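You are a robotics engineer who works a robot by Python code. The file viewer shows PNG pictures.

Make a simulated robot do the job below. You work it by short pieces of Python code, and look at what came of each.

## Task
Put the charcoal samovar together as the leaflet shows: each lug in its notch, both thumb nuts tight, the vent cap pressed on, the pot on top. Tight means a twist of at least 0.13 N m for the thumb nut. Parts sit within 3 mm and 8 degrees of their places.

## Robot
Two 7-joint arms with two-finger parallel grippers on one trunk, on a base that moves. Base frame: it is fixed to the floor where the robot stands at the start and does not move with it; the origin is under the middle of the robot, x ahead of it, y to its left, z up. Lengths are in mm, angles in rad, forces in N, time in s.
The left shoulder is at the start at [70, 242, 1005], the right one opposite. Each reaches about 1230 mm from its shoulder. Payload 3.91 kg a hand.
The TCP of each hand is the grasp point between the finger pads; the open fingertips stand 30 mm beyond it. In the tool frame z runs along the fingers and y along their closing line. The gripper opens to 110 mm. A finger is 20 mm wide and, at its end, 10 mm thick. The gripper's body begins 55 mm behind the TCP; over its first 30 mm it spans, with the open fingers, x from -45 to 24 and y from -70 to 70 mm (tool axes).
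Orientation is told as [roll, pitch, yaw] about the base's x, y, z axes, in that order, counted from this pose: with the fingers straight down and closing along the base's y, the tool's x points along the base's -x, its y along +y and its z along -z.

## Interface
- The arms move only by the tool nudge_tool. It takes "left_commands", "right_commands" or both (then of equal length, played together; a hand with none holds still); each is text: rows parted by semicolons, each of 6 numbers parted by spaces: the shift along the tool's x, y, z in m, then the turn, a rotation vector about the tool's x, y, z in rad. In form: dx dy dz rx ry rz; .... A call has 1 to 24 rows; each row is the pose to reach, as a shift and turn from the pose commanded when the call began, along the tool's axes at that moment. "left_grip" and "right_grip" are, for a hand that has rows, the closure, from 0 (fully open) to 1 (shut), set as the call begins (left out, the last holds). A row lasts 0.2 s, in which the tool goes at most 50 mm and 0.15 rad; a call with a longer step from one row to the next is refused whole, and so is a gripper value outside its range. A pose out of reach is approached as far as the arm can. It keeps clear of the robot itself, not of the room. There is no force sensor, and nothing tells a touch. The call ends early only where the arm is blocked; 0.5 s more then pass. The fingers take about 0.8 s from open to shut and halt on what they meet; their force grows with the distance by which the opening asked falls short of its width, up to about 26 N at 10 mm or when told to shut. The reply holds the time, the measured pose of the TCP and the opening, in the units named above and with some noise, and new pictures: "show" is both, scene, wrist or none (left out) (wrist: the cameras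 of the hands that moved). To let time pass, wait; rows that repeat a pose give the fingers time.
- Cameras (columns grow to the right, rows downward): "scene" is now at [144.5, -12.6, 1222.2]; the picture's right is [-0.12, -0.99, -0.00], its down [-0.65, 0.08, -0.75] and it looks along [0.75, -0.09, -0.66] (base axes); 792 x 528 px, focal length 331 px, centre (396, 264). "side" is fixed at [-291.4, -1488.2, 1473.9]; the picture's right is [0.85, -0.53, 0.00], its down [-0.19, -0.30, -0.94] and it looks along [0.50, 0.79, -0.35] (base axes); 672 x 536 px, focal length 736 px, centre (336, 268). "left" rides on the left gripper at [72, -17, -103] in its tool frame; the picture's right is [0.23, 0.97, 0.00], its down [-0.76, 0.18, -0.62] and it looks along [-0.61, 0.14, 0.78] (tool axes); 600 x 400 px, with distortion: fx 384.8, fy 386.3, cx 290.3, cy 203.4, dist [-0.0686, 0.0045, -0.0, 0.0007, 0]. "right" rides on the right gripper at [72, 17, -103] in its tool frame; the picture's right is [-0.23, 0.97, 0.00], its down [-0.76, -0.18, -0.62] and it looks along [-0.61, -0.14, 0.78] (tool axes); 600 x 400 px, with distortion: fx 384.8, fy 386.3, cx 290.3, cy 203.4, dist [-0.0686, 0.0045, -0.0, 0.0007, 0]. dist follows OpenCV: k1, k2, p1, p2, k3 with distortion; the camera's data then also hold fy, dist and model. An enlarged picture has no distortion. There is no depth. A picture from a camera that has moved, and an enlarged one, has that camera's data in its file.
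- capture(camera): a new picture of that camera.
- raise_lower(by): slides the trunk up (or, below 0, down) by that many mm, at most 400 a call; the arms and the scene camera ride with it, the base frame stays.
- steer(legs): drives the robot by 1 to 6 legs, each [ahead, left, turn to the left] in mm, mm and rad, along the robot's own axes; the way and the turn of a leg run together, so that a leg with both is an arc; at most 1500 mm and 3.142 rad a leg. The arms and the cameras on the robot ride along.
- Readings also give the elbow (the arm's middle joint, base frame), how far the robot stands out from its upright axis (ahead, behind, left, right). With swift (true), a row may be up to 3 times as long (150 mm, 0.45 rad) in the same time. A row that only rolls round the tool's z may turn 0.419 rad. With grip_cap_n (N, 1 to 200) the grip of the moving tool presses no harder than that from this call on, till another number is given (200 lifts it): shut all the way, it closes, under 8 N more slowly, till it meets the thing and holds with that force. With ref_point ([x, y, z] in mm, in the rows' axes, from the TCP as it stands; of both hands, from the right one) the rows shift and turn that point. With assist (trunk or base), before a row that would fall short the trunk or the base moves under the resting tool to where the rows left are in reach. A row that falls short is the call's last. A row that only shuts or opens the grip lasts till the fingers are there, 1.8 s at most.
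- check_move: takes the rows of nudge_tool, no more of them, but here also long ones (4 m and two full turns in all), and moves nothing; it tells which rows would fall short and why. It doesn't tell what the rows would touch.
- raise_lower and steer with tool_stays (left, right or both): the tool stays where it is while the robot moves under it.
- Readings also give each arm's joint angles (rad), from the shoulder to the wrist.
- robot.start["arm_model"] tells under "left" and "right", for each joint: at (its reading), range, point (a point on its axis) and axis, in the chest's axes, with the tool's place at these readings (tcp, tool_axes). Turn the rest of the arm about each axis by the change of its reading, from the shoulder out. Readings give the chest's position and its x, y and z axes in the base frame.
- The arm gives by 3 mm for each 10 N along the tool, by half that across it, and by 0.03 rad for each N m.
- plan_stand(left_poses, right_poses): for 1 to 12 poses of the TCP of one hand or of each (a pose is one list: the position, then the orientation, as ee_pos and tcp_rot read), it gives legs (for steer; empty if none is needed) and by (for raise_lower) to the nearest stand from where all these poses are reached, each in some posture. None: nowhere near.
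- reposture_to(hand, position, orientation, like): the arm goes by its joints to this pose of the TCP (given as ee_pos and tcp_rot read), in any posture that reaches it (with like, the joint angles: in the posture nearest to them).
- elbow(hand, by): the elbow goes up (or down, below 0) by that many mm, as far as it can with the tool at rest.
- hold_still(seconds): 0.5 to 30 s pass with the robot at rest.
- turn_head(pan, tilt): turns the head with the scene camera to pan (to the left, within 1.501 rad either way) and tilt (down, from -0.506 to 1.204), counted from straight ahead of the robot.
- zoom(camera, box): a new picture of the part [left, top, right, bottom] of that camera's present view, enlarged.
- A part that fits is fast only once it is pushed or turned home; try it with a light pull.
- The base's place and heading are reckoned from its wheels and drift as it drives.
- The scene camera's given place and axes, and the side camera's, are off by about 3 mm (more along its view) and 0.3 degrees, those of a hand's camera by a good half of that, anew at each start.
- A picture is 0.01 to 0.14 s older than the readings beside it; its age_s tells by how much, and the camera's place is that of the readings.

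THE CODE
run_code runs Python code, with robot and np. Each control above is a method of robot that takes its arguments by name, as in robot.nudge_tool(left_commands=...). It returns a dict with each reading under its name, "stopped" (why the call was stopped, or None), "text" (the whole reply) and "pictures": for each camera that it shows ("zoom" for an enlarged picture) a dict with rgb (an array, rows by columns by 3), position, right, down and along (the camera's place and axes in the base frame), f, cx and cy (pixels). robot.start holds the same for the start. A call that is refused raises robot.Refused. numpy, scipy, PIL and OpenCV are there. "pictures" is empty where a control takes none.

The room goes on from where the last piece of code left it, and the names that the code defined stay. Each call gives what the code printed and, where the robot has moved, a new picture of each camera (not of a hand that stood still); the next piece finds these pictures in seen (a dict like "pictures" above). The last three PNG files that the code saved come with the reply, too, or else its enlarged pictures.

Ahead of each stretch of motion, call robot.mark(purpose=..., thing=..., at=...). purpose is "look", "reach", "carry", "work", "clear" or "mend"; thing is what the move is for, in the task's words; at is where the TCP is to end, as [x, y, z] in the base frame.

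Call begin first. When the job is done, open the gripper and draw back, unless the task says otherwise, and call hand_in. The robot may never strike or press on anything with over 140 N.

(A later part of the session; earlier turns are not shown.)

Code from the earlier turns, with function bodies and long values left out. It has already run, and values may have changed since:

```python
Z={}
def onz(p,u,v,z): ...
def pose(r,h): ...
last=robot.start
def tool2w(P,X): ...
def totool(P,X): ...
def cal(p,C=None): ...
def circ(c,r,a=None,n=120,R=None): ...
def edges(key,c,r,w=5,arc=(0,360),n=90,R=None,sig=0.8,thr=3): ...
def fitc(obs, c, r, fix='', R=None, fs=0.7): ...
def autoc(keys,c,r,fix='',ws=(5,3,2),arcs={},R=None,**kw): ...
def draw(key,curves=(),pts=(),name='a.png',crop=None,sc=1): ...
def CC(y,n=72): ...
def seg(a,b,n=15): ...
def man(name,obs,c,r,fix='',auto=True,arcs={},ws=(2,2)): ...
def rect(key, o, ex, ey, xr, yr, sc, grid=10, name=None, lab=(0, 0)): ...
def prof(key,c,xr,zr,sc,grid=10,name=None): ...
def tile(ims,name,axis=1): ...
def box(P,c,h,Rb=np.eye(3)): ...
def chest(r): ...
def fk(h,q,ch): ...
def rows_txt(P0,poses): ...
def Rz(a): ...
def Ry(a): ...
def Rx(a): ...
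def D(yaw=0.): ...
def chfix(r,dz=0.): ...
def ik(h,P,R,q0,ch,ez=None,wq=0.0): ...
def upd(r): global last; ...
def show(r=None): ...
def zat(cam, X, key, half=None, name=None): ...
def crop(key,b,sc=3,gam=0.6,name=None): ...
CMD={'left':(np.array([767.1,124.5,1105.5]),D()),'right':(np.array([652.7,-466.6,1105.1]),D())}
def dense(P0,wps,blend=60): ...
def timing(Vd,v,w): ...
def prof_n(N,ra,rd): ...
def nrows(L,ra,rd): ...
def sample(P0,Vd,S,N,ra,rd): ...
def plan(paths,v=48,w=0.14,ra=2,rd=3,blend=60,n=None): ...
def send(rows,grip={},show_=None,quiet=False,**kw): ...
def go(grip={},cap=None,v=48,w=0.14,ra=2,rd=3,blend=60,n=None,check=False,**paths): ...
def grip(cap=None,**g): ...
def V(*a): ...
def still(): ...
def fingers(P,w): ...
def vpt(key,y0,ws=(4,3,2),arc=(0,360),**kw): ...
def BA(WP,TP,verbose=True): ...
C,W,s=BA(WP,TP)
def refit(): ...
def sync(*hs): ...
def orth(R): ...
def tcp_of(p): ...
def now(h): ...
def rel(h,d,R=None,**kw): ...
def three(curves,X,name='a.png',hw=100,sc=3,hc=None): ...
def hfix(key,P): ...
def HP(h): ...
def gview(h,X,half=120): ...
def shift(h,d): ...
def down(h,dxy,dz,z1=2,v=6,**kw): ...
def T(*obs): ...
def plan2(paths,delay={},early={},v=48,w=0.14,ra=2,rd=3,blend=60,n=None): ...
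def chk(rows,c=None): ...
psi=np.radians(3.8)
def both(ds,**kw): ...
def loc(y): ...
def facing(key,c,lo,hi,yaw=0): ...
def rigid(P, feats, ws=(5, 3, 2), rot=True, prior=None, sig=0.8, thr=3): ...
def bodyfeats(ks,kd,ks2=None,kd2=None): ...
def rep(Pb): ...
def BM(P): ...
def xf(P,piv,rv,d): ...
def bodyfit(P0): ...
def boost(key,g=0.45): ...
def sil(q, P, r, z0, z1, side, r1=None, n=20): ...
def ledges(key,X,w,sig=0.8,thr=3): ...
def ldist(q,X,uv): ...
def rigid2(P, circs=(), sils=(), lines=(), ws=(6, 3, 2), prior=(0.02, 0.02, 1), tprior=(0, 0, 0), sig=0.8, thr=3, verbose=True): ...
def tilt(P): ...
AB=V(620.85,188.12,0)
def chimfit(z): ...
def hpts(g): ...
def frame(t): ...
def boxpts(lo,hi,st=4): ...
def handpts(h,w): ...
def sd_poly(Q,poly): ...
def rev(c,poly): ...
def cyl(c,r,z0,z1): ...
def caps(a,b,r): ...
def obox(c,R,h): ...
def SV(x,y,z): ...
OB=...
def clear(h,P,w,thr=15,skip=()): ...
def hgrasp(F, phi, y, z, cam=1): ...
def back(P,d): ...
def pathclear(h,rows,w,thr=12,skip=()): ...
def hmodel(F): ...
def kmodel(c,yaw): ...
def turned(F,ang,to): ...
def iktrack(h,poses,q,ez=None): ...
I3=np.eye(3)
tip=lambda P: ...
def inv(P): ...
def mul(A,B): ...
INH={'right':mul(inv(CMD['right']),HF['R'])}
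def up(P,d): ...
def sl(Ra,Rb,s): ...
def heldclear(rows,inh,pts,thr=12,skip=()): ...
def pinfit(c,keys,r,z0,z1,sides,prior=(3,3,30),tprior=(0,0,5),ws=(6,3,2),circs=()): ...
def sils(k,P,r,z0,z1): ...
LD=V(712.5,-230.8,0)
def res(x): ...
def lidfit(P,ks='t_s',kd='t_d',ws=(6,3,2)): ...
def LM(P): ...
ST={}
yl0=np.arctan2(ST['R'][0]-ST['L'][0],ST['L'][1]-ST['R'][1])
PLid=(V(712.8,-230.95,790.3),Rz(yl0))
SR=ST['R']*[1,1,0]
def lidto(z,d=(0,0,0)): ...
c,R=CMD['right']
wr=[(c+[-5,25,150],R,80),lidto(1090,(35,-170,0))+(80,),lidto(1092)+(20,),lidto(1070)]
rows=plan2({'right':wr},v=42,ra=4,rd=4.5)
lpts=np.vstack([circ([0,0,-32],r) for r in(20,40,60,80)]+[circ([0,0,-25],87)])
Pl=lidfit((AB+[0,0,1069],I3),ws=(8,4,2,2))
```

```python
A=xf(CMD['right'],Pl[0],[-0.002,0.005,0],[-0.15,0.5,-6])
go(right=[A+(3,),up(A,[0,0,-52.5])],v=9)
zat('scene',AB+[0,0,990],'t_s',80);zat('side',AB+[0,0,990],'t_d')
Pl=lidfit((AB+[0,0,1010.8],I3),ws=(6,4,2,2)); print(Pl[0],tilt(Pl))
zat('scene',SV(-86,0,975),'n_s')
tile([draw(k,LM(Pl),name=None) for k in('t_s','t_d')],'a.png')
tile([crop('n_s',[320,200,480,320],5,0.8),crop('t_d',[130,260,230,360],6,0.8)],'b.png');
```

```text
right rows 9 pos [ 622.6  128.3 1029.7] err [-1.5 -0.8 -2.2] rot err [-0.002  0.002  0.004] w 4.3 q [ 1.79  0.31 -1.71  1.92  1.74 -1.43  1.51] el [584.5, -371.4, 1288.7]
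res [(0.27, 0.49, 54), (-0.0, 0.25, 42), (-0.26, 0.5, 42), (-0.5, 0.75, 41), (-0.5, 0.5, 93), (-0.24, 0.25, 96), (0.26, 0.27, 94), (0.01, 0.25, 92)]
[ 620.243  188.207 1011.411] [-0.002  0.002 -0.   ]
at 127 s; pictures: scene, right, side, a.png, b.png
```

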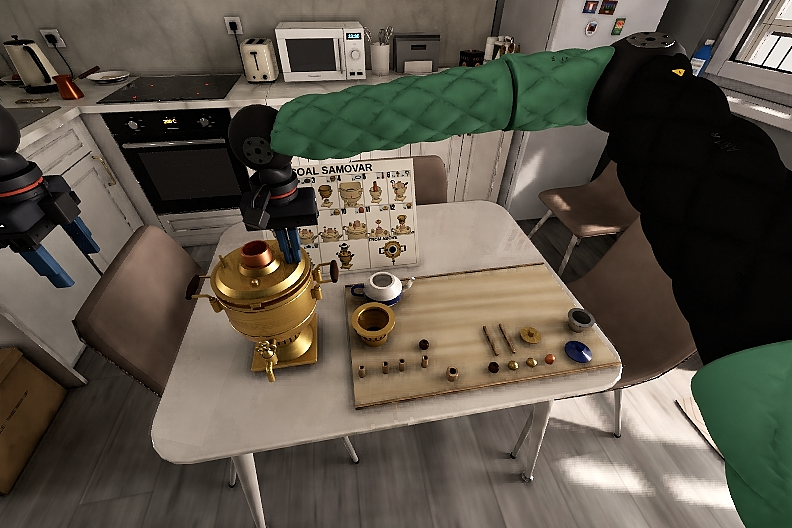

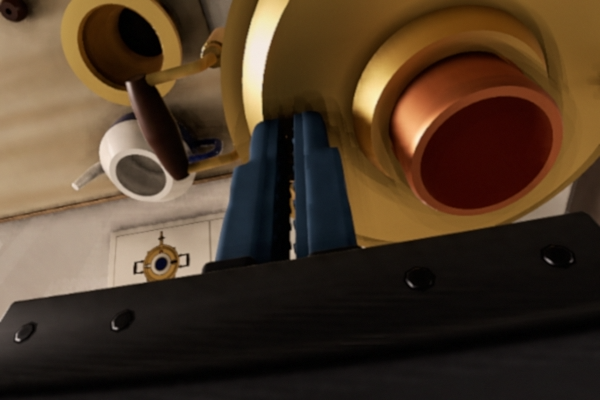

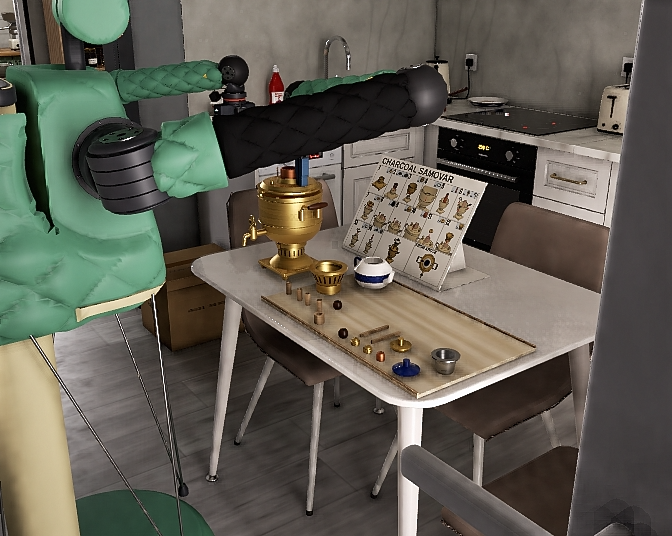

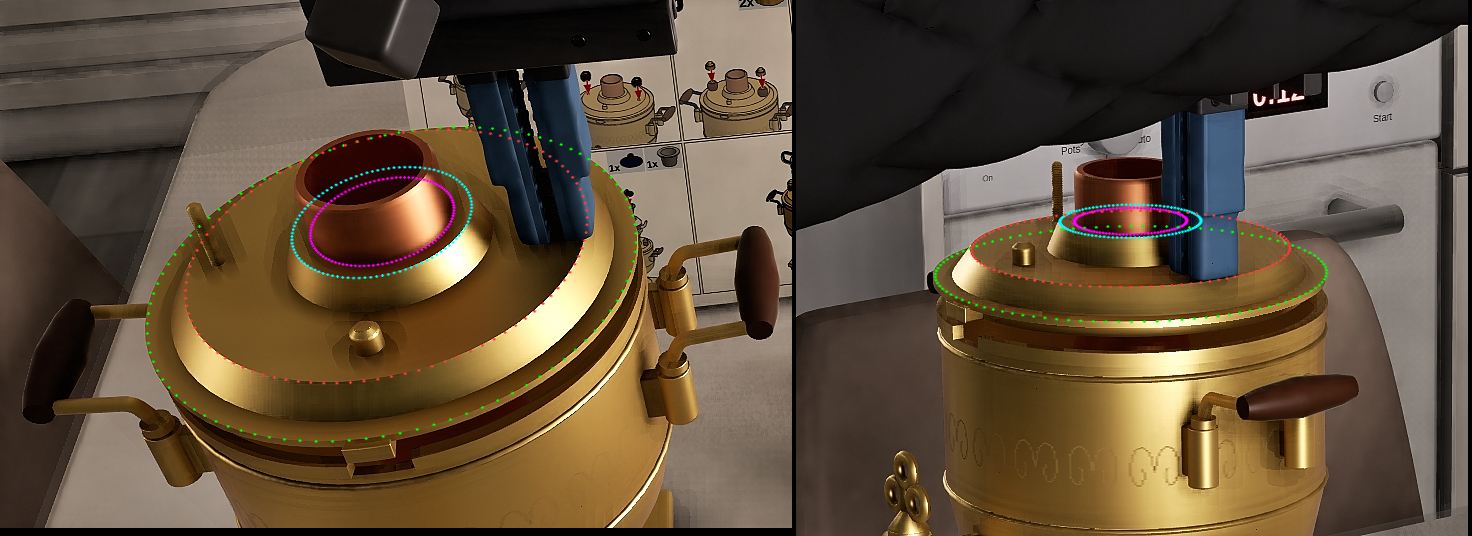

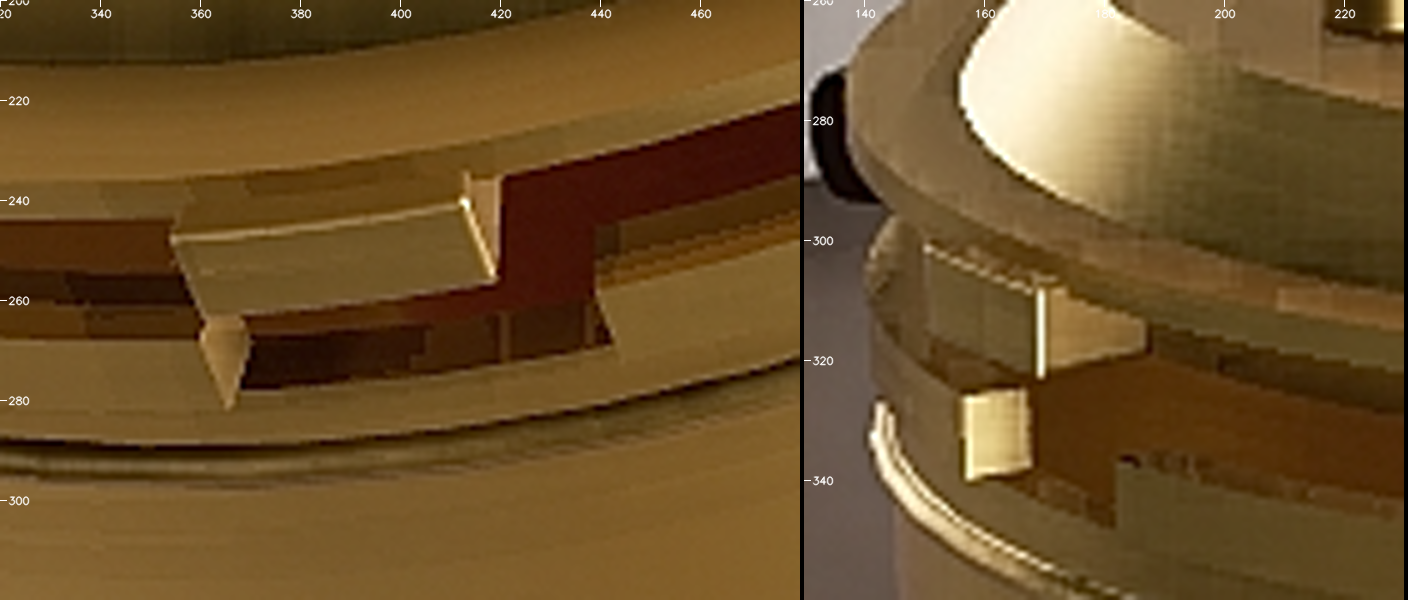

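```python
for n,a,b in(('lugL',(354.4,247.8),(150,301)),('lugR',(413,240.6),(169.5,308.3)),('notchL',(360,267.5),(156,326)),('notchR',(439,258),(182,337))):
    X,e=T(('n_s',*a),('t_d',*b)); print(n,totool((AB,Rz(psi)),X)[0].round(2),e)
```

```text
lugL [-89.88   7.91 987.08] [0.33, 0.33]
lugR [-89.36  -7.31 986.89] [0.1, 0.1]
notchL [-85.9   10.32 974.87] [0.37, 0.37]
notchR [-85.42 -10.6  974.44] [0.27, 0.27]
at 127 s; pictures: none, as the robot has not moved
```

```python
down('right',[0.55,-0.1],11.3,z1=2,v=4)
zat('scene',AB+[0,0,990],'t_s',80);zat('side',AB+[0,0,990],'t_d')
Pl=lidfit((AB+[0,0,1000.8],I3),ws=(6,4,2,2)); print(Pl[0],tilt(Pl))
zat('scene',SV(-86,0,975),'n_s')
tile([crop('n_s',[320,200,480,320],5,0.8),crop('t_d',[130,260,330,400],4,0.8)],'b.png');
```

```text
right rows 6 pos [ 624.8  127.6 1017.4] err [ 0.1 -1.4 -3.2] rot err [-0.002 -0.001  0.005] w 4.3 q [ 1.78  0.31 -1.72  1.92  1.73 -1.42  1.52] el [588.2, -372.1, 1281.8]
res [(0.24, 0.47, 55), (-0.02, 0.48, 51), (-0.23, 0.28, 38), (-0.27, 0.53, 38), (-0.52, 0.52, 98), (-0.24, 0.25, 94), (0.46, 0.47, 97), (0.0, 0.03, 97)]
[ 621.175  187.92  1000.875] [ 0.002 -0.004 -0.   ]
at 128 s; pictures: scene, right, side, b.png
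```

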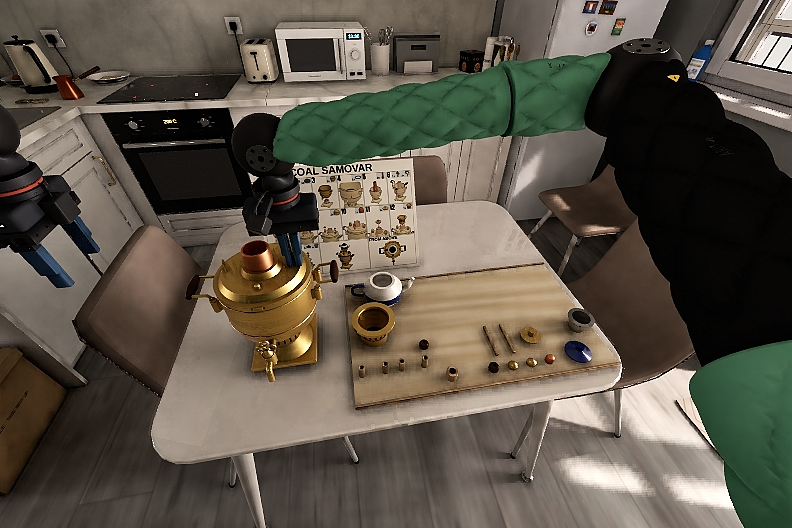

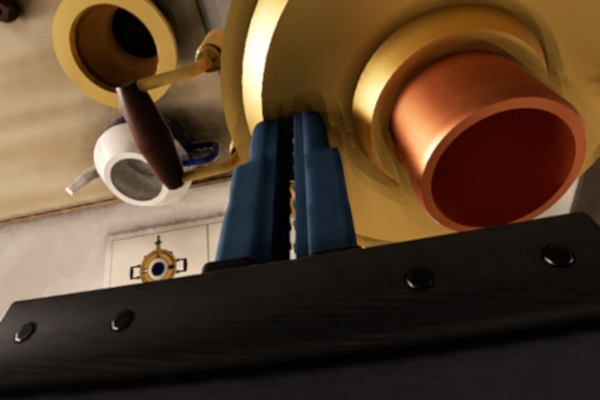

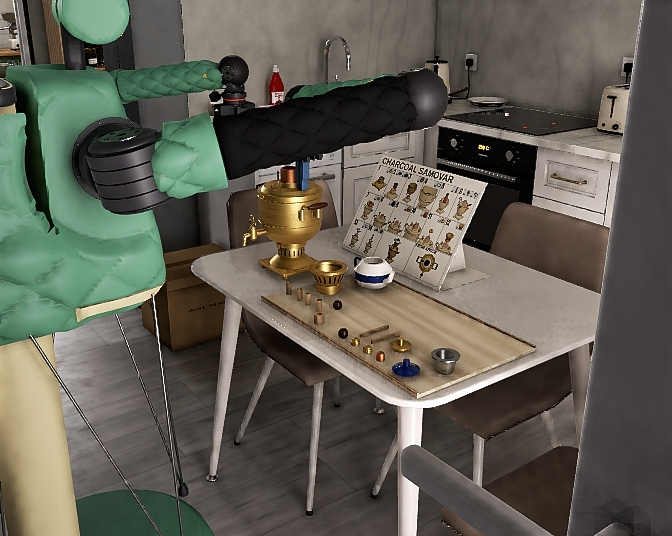

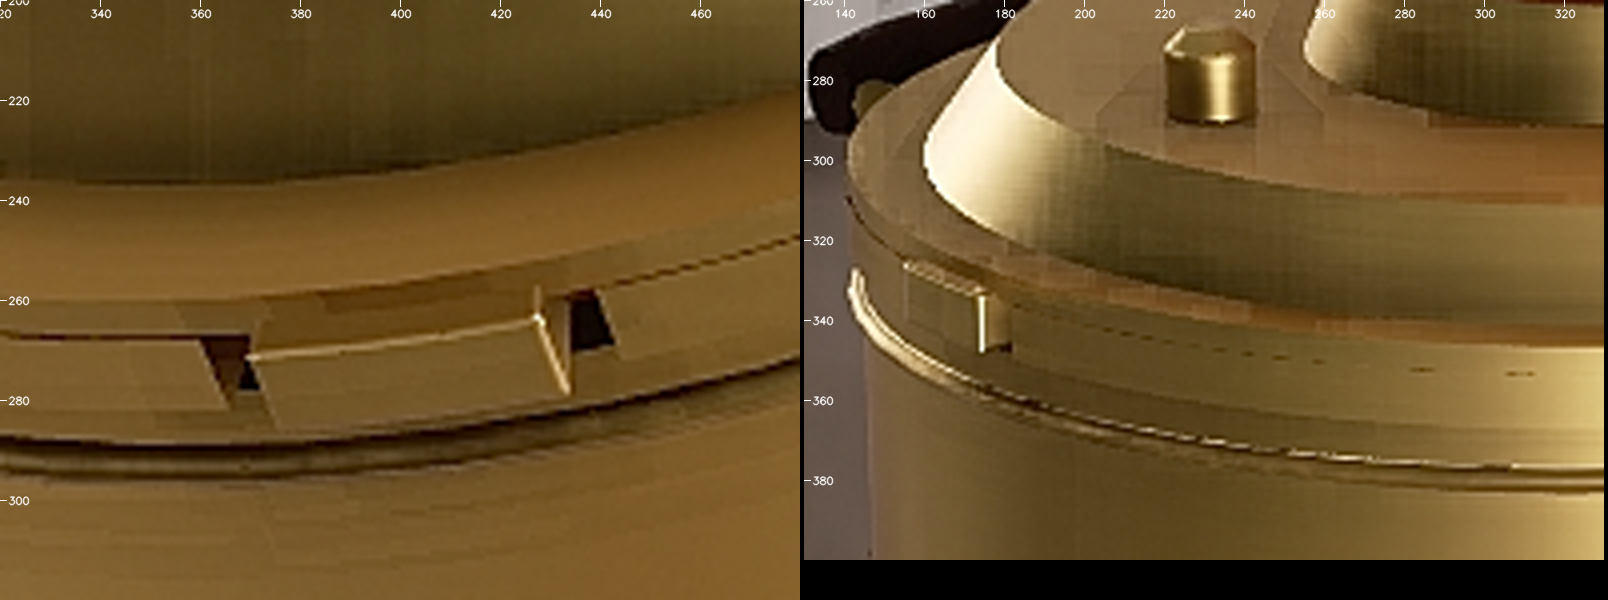

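```python
zat('scene',[510,-320,765],'N_s');zat('side',[510,-320,765],'N_d');zat('scene',[577,-119,765],'K2_s');zat('side',[577,-119,765],'K2_d')
PT={}
def revfit(c,keys,r,z0,z1,ws=(5,3,2),circs=()): return pinfit(c,0,r,z0,z1,[(k,s) for k in keys for s in(1,-1)],prior=(30,30,30),ws=ws,circs=circs)[0]
for n,ks in(('knob1',['N_s','N_d']),('knob2',['K2_s','K2_d'])):
    PT[n]=revfit(np.r_[W[n][:2],758.2],ks,10.9,6,12); y=autoc(ks,W[n],3,ws=(3,2)); print(n,PT[n],y)
n1=T(('B_s',499,372),('B_d',182.5,342))[0]; n2=T(('B_s',630,354),('B_d',256.5,386))[0]; vc=T(('C_s',280,393),('B_d',333,433))[0]; print(n1,n2,vc)
tile([prof('N_d',n1,(-16,16),(750,785),14,5),prof('N_d',n2,(-16,16),(750,785),14,5),prof('N_d',vc,(-16,16),(750,785),14,5)],'a.png')
crop('N_s',[250,190,560,350],4,0.7,'b.png')
print([onz(cal(Z['B_s2']),u,v,761).round(1) for u,v in((300,510),(500,475),(700,440))])
```

```text
res [(0.67, 0.67, 20), (-0.21, 0.21, 20), (0.25, 0.25, 20), (-0.25, 0.25, 20)]
knob1 [ 504.155 -257.394  758.2  ] (array([ 504.197, -257.438,  776.086,    2.835]), 0.22, 180)
res [(0.25, 0.25, 20), (-0.25, 0.25, 20), (0.5, 0.5, 20), (-0.25, 0.25, 20)]
knob2 [ 576.355 -119.662  758.2  ] (array([ 576.458, -119.692,  776.124,    2.804]), 0.11, 180)
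[ 506.671 -301.073  764.041] [ 509.419 -343.668  764.031] [ 512.216 -386.648  764.345]
[array([ 472.4, -228.7,  761. ]), array([ 477.6, -300.3,  761. ]), array([ 483., -374.,  761.])]
at 128 s; pictures: a.png, b.png
```

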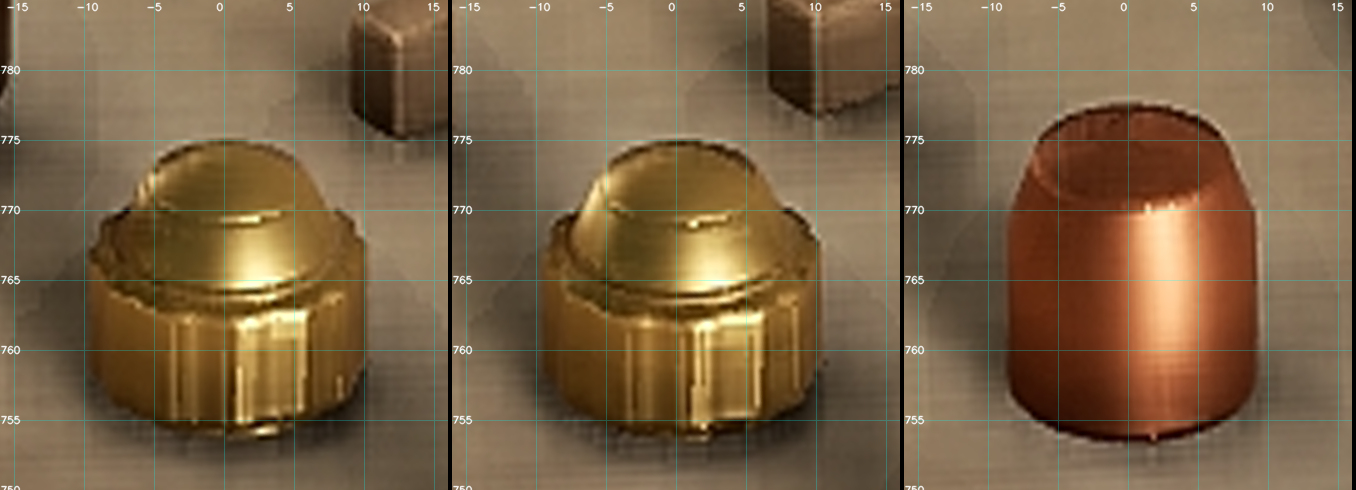

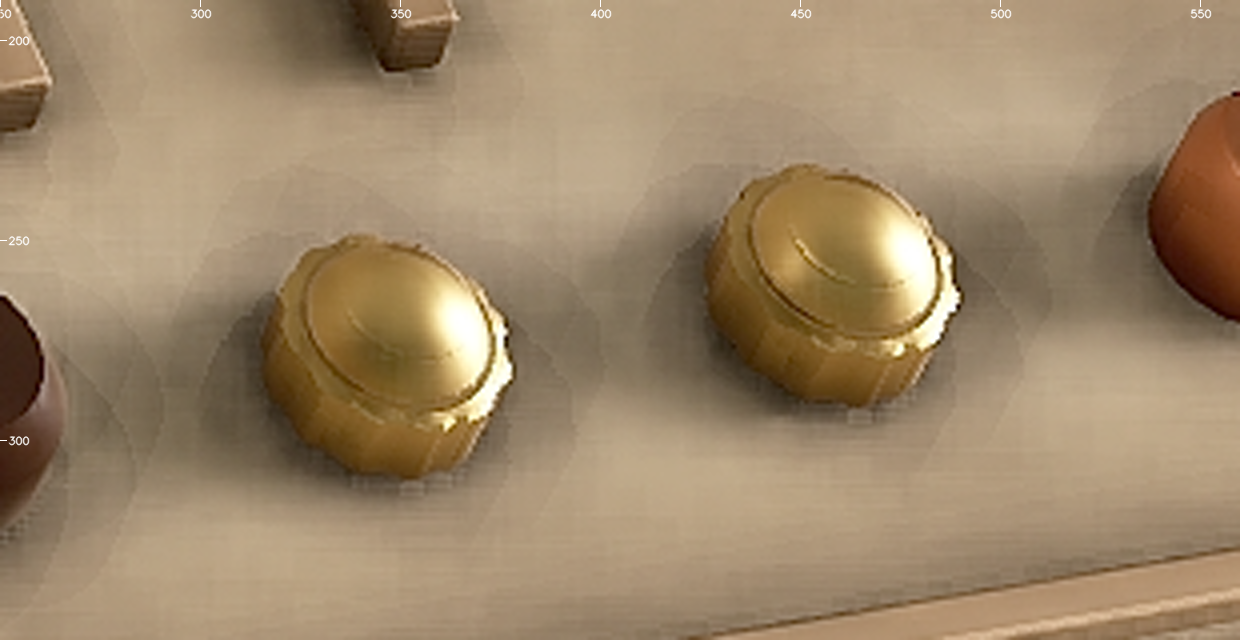

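```python
robot.mark(purpose='clear',thing='lid',at=[624,110,1080])
grip(right=18)
K2=V(576.4,-119.68,0);K1=V(504.18,-257.41,0); ykn=np.radians(45)
OB['lid']=rev(AB,[(0,974),(86.4,974),(86.4,978),(78,978),(70,989),(36,989),(31,1001),(0,1001)])
OB['studR']=cyl(SV(0,-60,0),2.4,989,1015.3);OB['studL']=cyl(SV(0,60,0),2.4,989,1015.3)
c,R=CMD['right']
rows=plan2({'right':[(c+[0,0,60],R,25),(V(585,-70,1050),D(ykn*0.7),70),(K2+[0,0,920],D(ykn)),(K2+[0,0,832],D(ykn))]},rd=3.5)
print(pathclear('right',rows['right'],18),chk(rows))
robot.mark(purpose='reach',thing='knob',at=list(K2+[0,0,790.7]))
send(rows)
gview('right',K2+[0,0,772],100)
y=autoc(['h'],K2+[0,0,776.1],2.85,'zr',ws=(18,6,3),sig=1.5,thr=1); print(y)
three([circ(K2+[0,0,776.1],2.85,n=16),circ(K2+[0,0,771],10.9,n=30),fingers(HP('right'),last['right_gripper_width'])],K2+[0,0,790],'b.png',hw=100,sc=3)
# the studs as they now stand
zat('scene',AB+[0,0,1000],'st_s');zat('side',AB+[0,0,1000],'st_d')
```

```text
right rows 1 pos [ 624.9  127.8 1017. ] err [ 0.2 -1.2 -3.6] rot err [-0.004  0.002 -0.005] w 18.2 q [ 1.78  0.31 -1.72  1.92  1.73 -1.42  1.52] el [588.2, -372.1, 1281.8]
{('f-', 'studR'): (5.7, 0), ('f+', 'studR'): (7.4, 0), ('f+', 'lid'): (10.5, 0), ('f+', 'chim'): (11.3, 0)} every row is in reach
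right rows 13 pos [ 575.3 -119.6  829.6] err [-1.1  0.1 -2.4] rot err [-0.     0.    -0.001] w 18.2 q [ 1.55  0.78 -1.89  2.21  1.35 -1.31  0.68] el [481.2, -595.6, 1159.3]
(array([ 576.882, -120.112,  776.1  ,    2.85 ]), 0.02, 90)
at 132 s; pictures: scene, right, side, b.png
```

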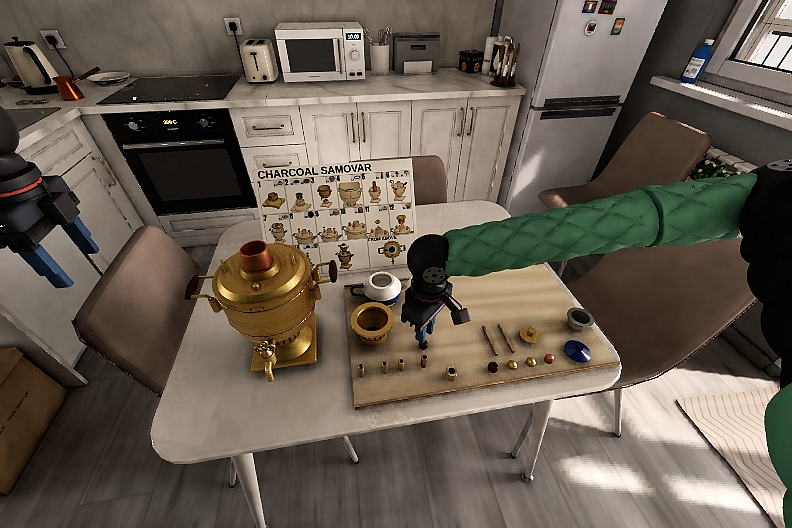

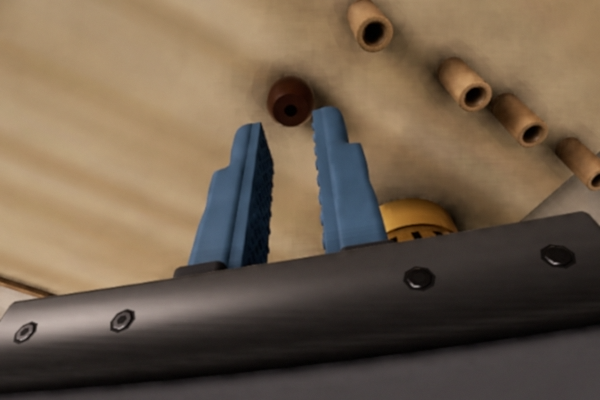

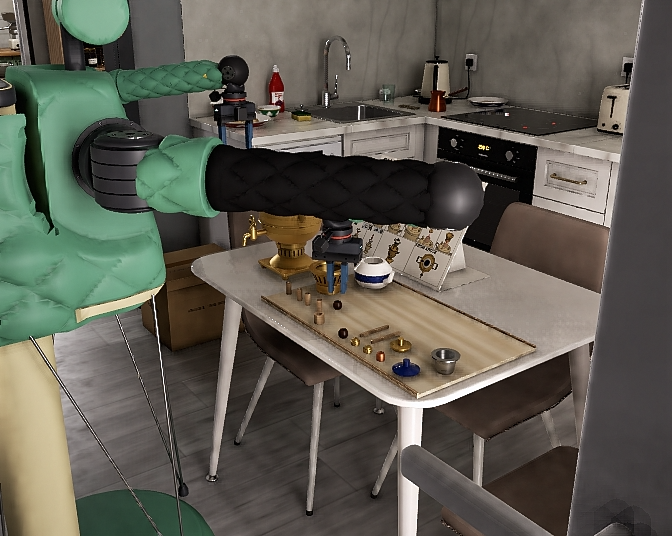

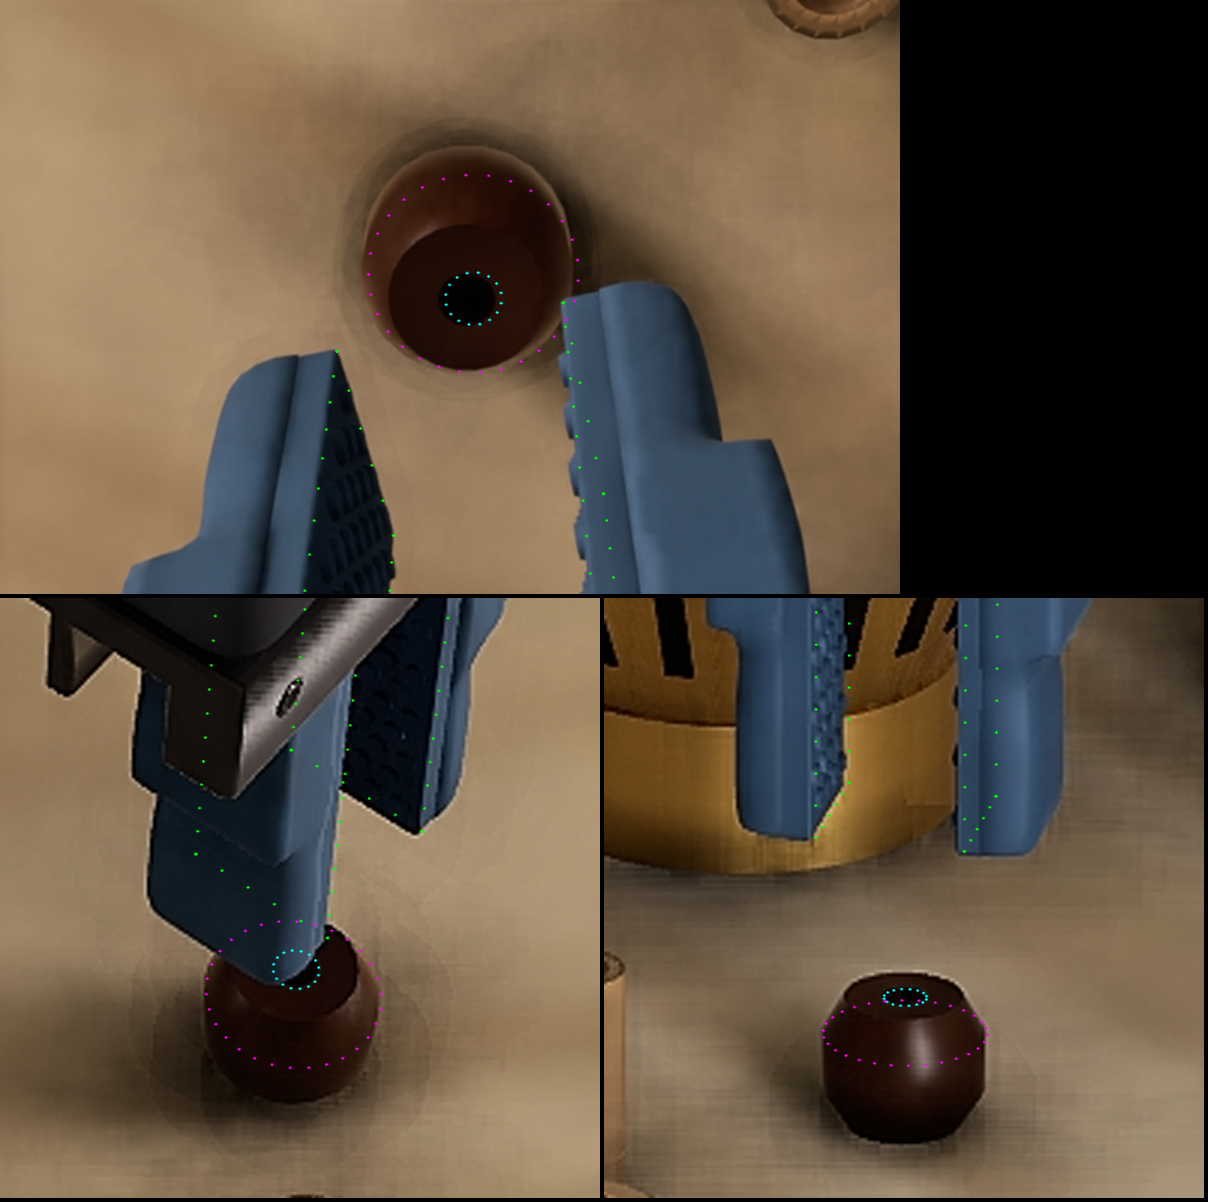

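```python
def hoff(y,true): shift('right',np.r_[np.array(true)[:2]-y[0][:2],0])
hoff(y,K2)
go(right=[(K2+[0,0,790.7],D(ykn))],grip={'right':33},v=12,ra=3.5)
grip(right=0)
ykp=np.radians(58)
SLp=SV(0,60,0); c,R=CMD['right']
rows=plan2({'right':[(c+[0,0,130],R,70),(V(590,20,1095),D(ykp),70),(SLp+[0,0,1100],D(ykp),25),(SLp+[0,0,1052],D(ykp))]},rd=4)
print(pathclear('right',rows['right'],22),chk(rows))
robot.mark(purpose='carry',thing='knob',at=list(SLp+[0,0,1021]))
send(rows)
def studview(S,z=1012):
    gview('right',S*[1,1,0]+[0,0,z],75)
studview(SLp,1015)
P=HP('right'); kz=tool2w(P,[0,0,14.6])[0]
yk_=autoc(['h'],kz,2.85,'zr',ws=(18,6,3),sig=1.5,thr=1); print('hole',yk_,P[0])
three([circ(yk_[0][:3],2.85,n=16),np.vstack([circ(SLp+[0,0,z],2.4,n=12) for z in(989,1015.3)]),fingers(P,last['right_gripper_width'])],SLp+[0,0,1012],'b.png',hw=75,sc=4)
```

```text
right rows 7 pos [ 575.7 -121.3  787.9] err [-0.7 -1.6 -2.8] rot err [-0.001  0.001 -0.001] w 33.4 q [ 1.52  0.76 -1.94  2.18  1.3  -1.27  0.69] el [486.2, -589.5, 1144.3]
right rows 1 pos [ 576.7 -121.   789.1] err [ 0.3 -1.3 -1.6] rot err [-0.004  0.002 -0.   ] w 19.6 q [ 1.52  0.76 -1.94  2.18  1.3  -1.27  0.69] el [486.2, -589.5, 1144.3]
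{('f+', 'knob2'): (0.4, 0), ('f-', 'knob2'): (0.4, 0), ('f+', 'studL'): (10.9, 15), ('f-', 'studL'): (10.9, 15)} every row is in reach
right rows 16 pos [ 617.5  246.5 1048.3] err [ 0.6 -1.5 -3.7] rot err [ 0.     0.004 -0.004] w 19.6 q [ 1.79  0.1  -1.66  1.75  1.77 -1.46  0.62] el [600.1, -257.2, 1285.1]
hole (array([ 617.272,  248.452, 1037.4  ,    2.85 ]), 0.5, 90) [ 616.874  247.988 1052.   ]
at 138 s; pictures: scene, right, side, b.png
```

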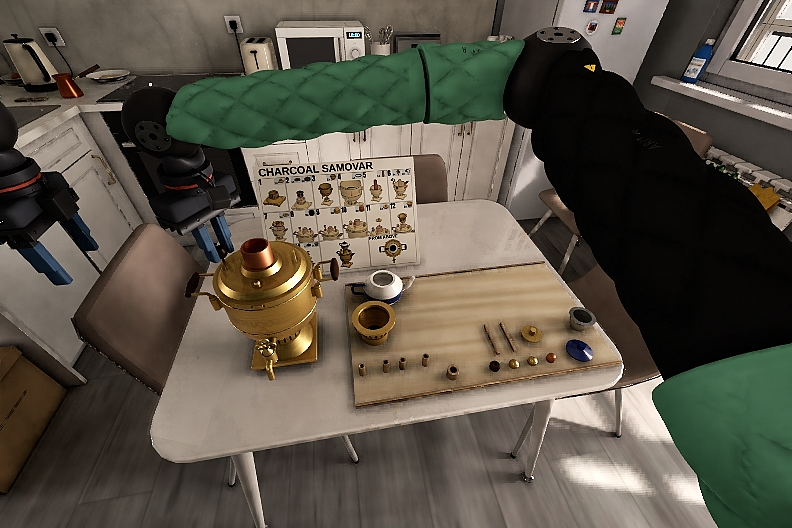

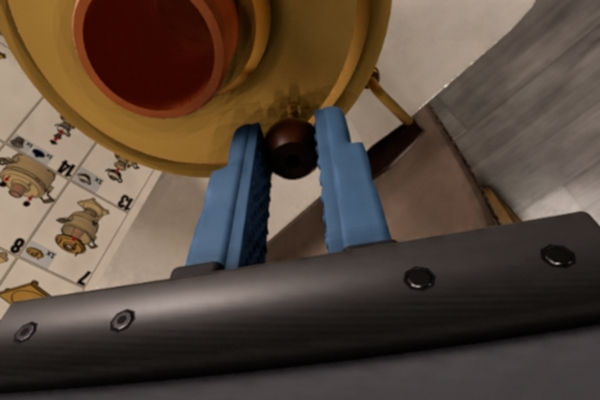

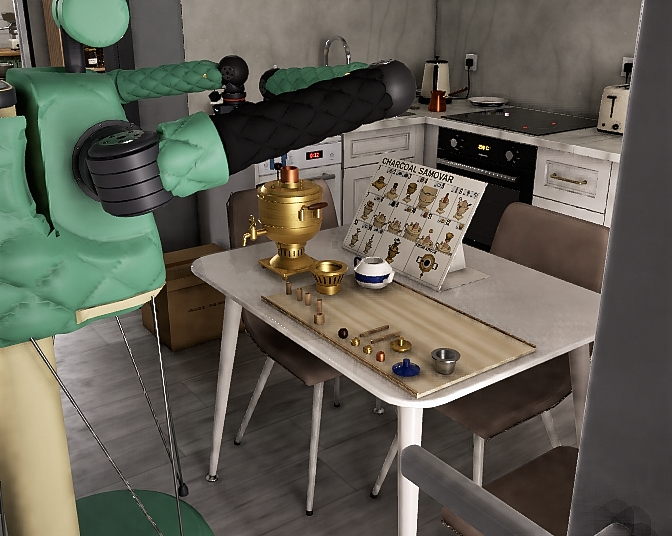

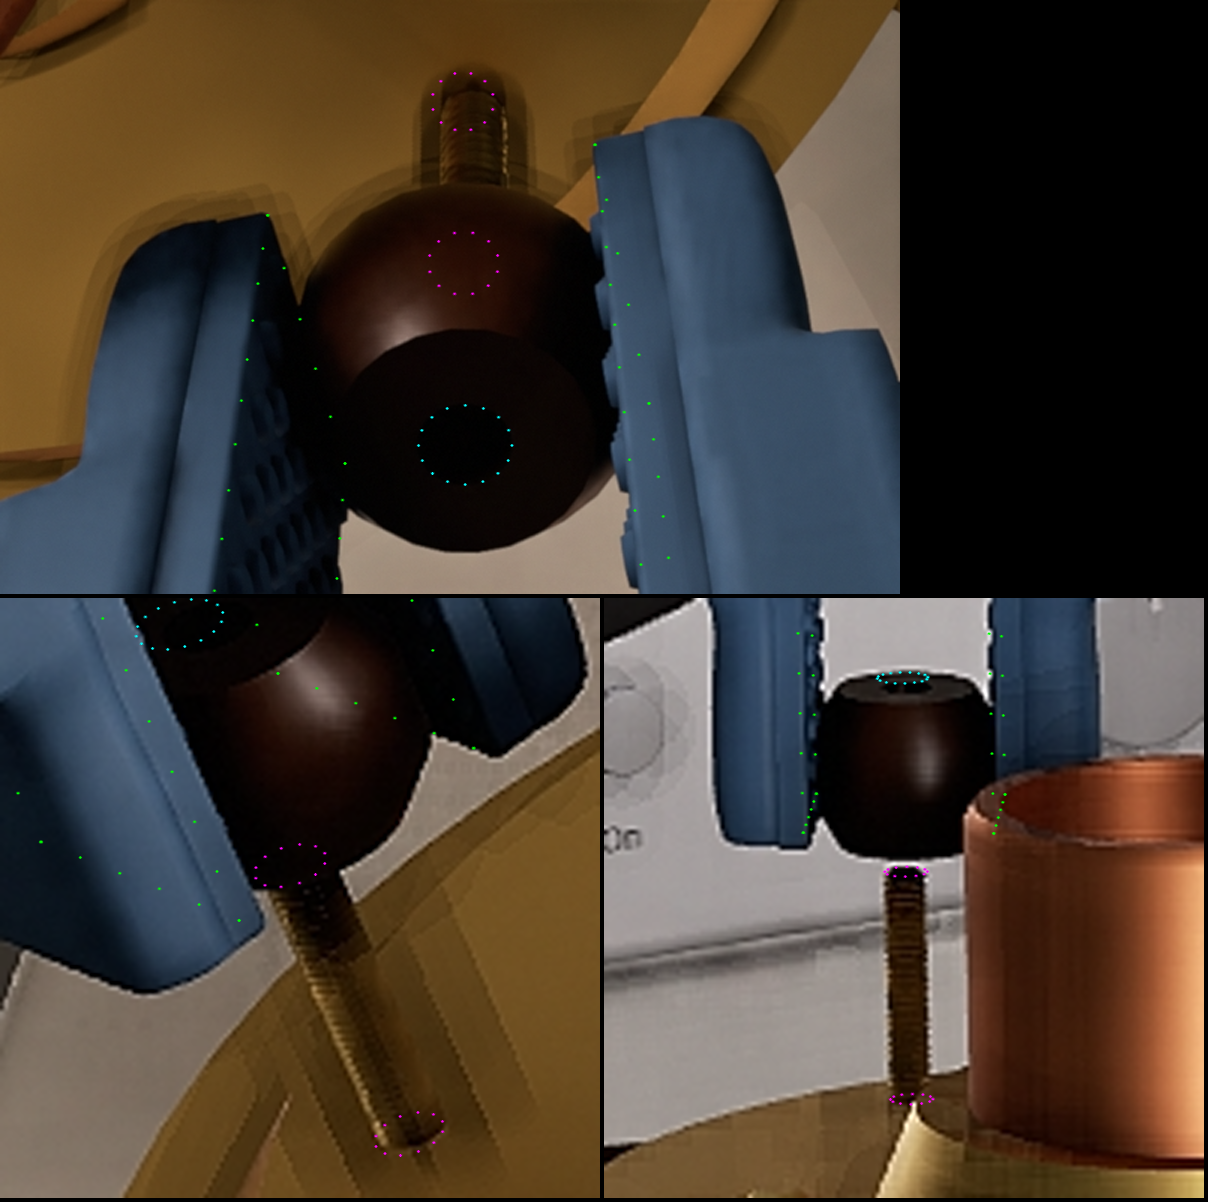

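```python
def studfit(S,z0,z1): 
    P=pinfit(S*[1,1,0]+[0,0,989],0,2.4,z0,z1,[(k,s) for k in('t_s','t_d') for s in(1,-1)],prior=(30,30,30),ws=(3,2,2)); return P[0]
S1=studfit(SLp,5,20); print('stud',S1)
boost('t_s',0.6);boost('t_d',0.6)
print(autoc(['t_s','t_d'],SLp+[0.4,0,1036.3],2.85,'r',ws=(3,2),thr=1.5),autoc(['t_s','t_d'],SLp+[0.4,0,1036.3],7.9,'',ws=(4,3,2),thr=1.5))
Pk=pinfit(SLp+[0.4,0,1018.4],0,10.9,6,12,[('t_s',1)],prior=(30,30,30),tprior=(0,0,0),ws=(3,2,2),circs=[('t_s',[0,0,18],2.85,(0,360),40),('t_d',[0,0,18],2.85,(0,360),30),('t_d',[0,0,18],7.9,(0,360),60),('t_s',[0,0,18],7.9,(120,300),60)])[0]; print('knob',Pk,Pk-S1)
three([np.vstack([circ(Pk+[0,0,18],2.85,n=16),circ(Pk+[0,0,18],7.9,n=30),circ(Pk+[0,0,0],7.9,n=30)]),np.vstack([circ(S1+[0,0,z],2.4,n=12) for z in(0,26.3)])],SLp+[0,0,1020],'b.png',hw=75,sc=4)
```

```text
res [(0.26, 0.26, 12), (0.01, 0.01, 16), (0.51, 0.51, 20), (-0.49, 0.49, 20)]
stud [616.711 247.509 989.   ]
(array([ 615.883,  245.881, 1037.958,    2.85 ]), 0.21, 140) (array([ 617.772,  247.183, 1036.306,    8.09 ]), 0.25, 144)
res [(-0.17, 0.68, 24), (0.02, 0.24, 17), (-0.02, 0.25, 55), (-0.59, 0.85, 29), (0.49, 0.5, 14)]
knob [ 617.767  248.383 1017.978] [ 1.056  0.874 28.978]
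at 138 s; pictures: b.png
```

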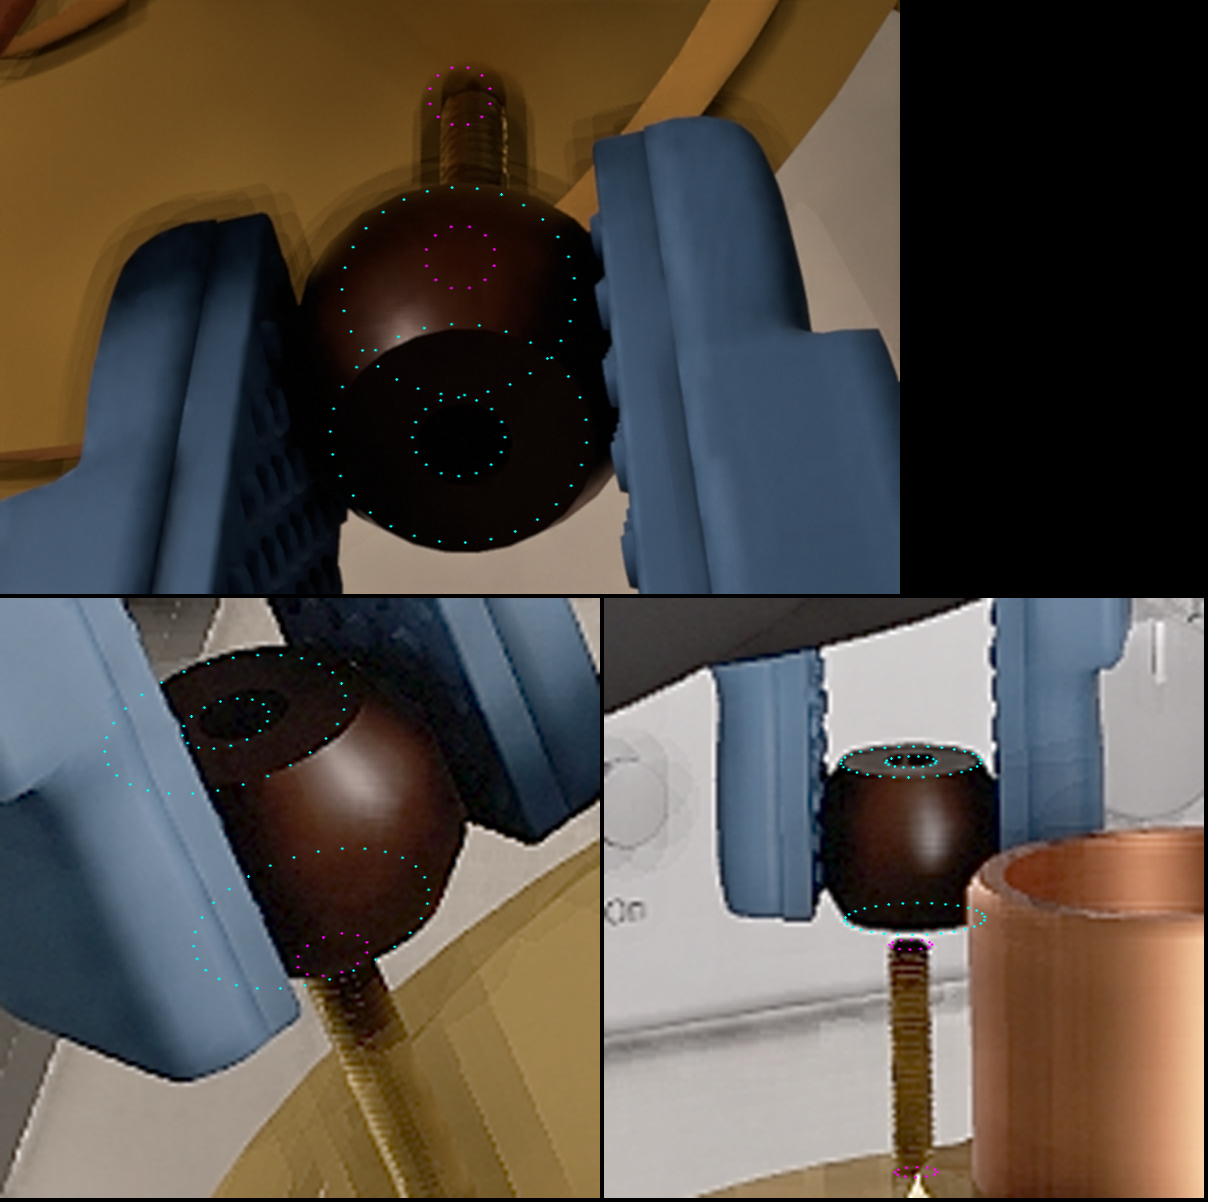

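```python
down('right',[-0.85,0.2],29.3,z1=1,v=5)
studview(SLp,1000); boost('t_s',0.7);boost('t_d',0.7)
three([np.vstack([circ(S1+[0,0,18],2.85,n=16),circ(S1+[0,0,18],7.9,n=30)]),np.vstack([circ(S1+[0,0,z],2.4,n=12) for z in(26.3,)])],SLp+[0,0,1003],'b.png',hw=75,sc=4)
```

```text
right rows 9 pos [ 615.8  247.6 1020.3] err [-0.2 -0.6 -2.4] rot err [ 0.002  0.006 -0.004] w 19.6 q [ 1.77  0.09 -1.69  1.75  1.74 -1.44  0.63] el [600.7, -256.8, 1276.4]
at 140 s; pictures: scene, right, side, b.png
```

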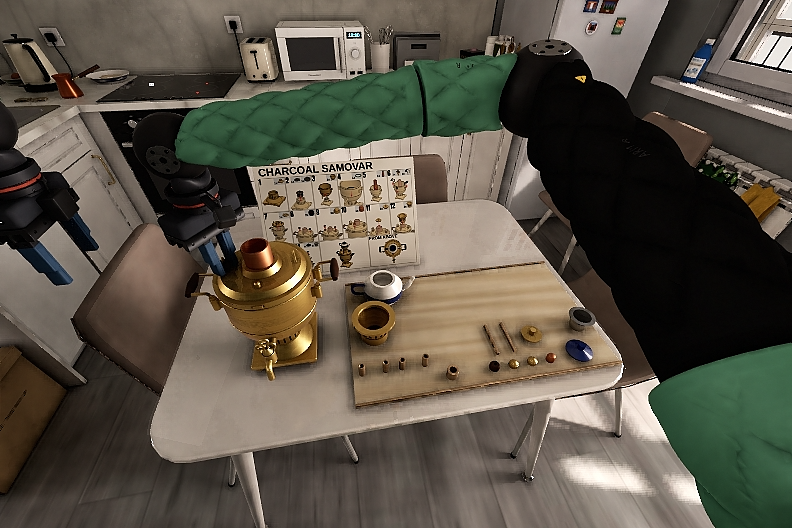

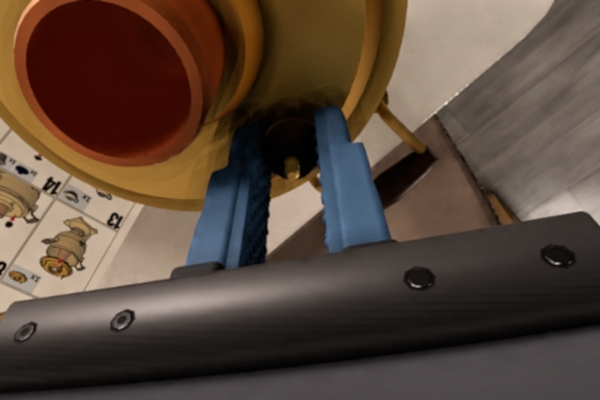

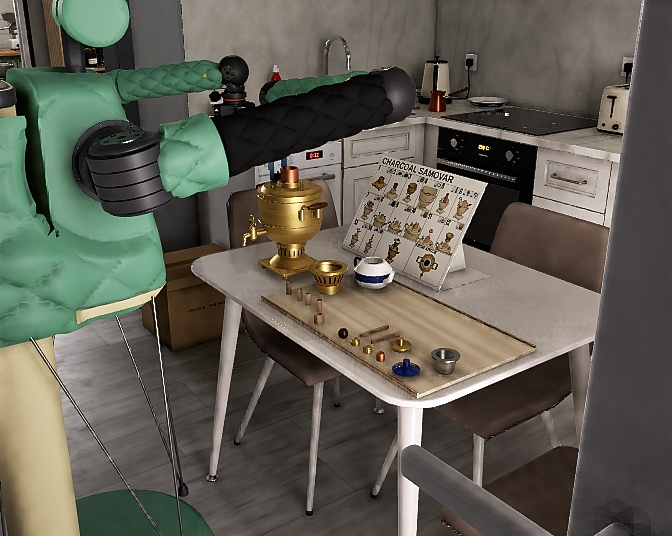

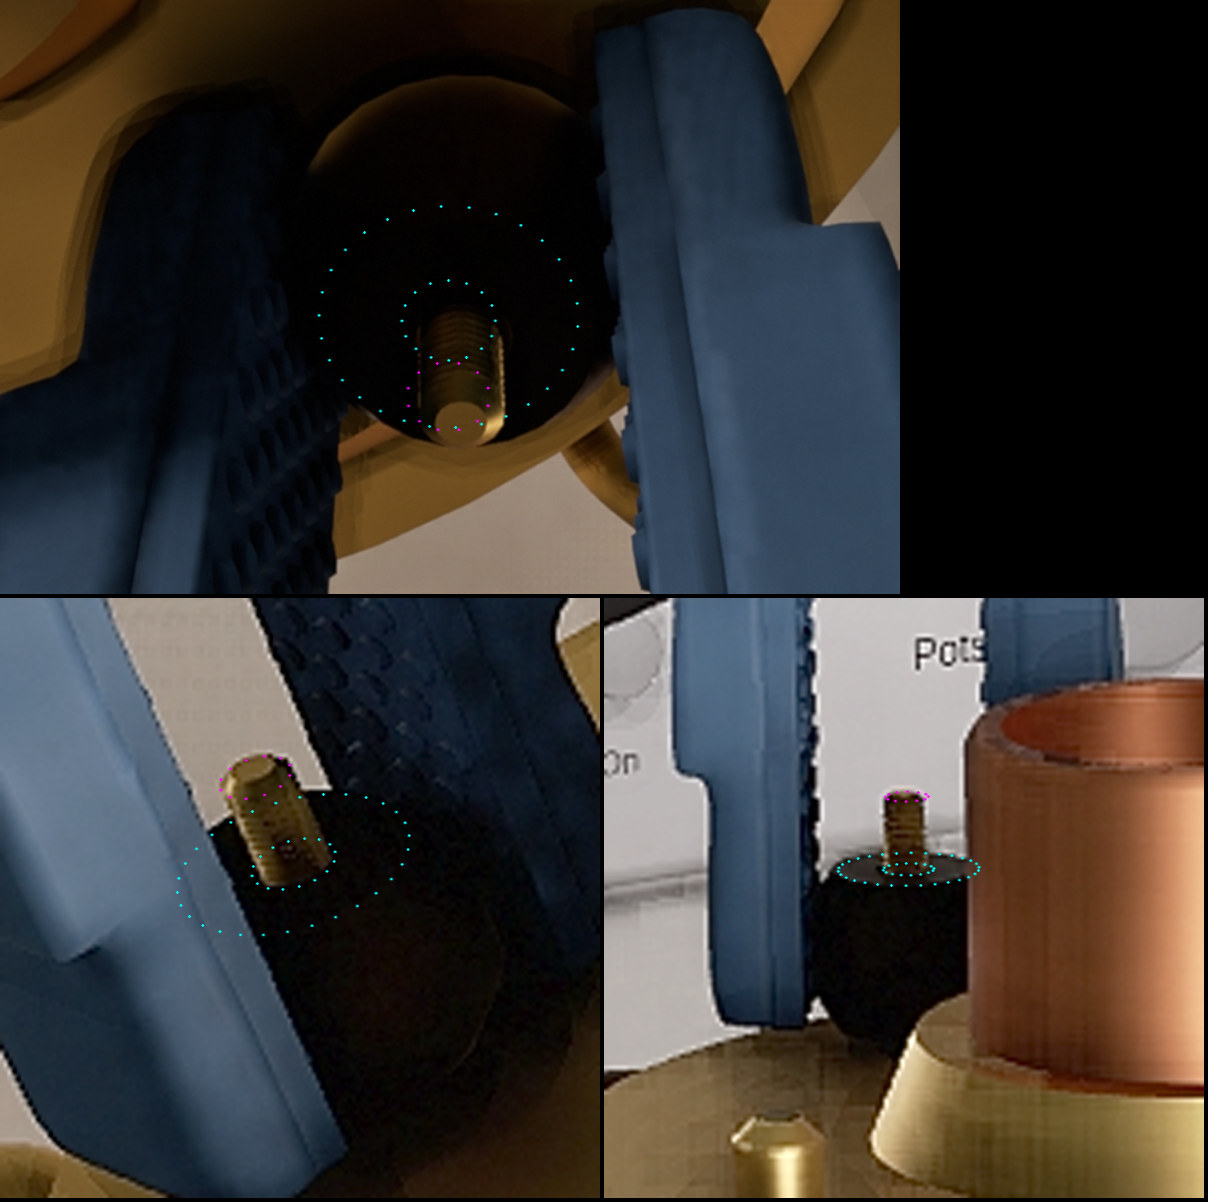

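```python
import inspect
for w in (19.6,26,29,32):
    print(w, clear('right',CMD['right'],w,thr=8))
zat('side',V(510,-330,770),'t_d',70)
zat('scene',V(510,-330,770),'t_s',80)
```

```text
19.6 [(3.7, 'f+', 'lid'), (3.7, 'f-', 'lid'), (6.6, 'f-', 'studL')]
26 [(3.7, 'f+', 'lid'), (3.7, 'f-', 'lid')]
29 [(3.7, 'f+', 'lid'), (3.7, 'f-', 'lid')]
32 [(3.7, 'f+', 'lid'), (3.7, 'f-', 'lid')]
at 140 s; pictures: 572_zoom.png, 574_zoom.png
```

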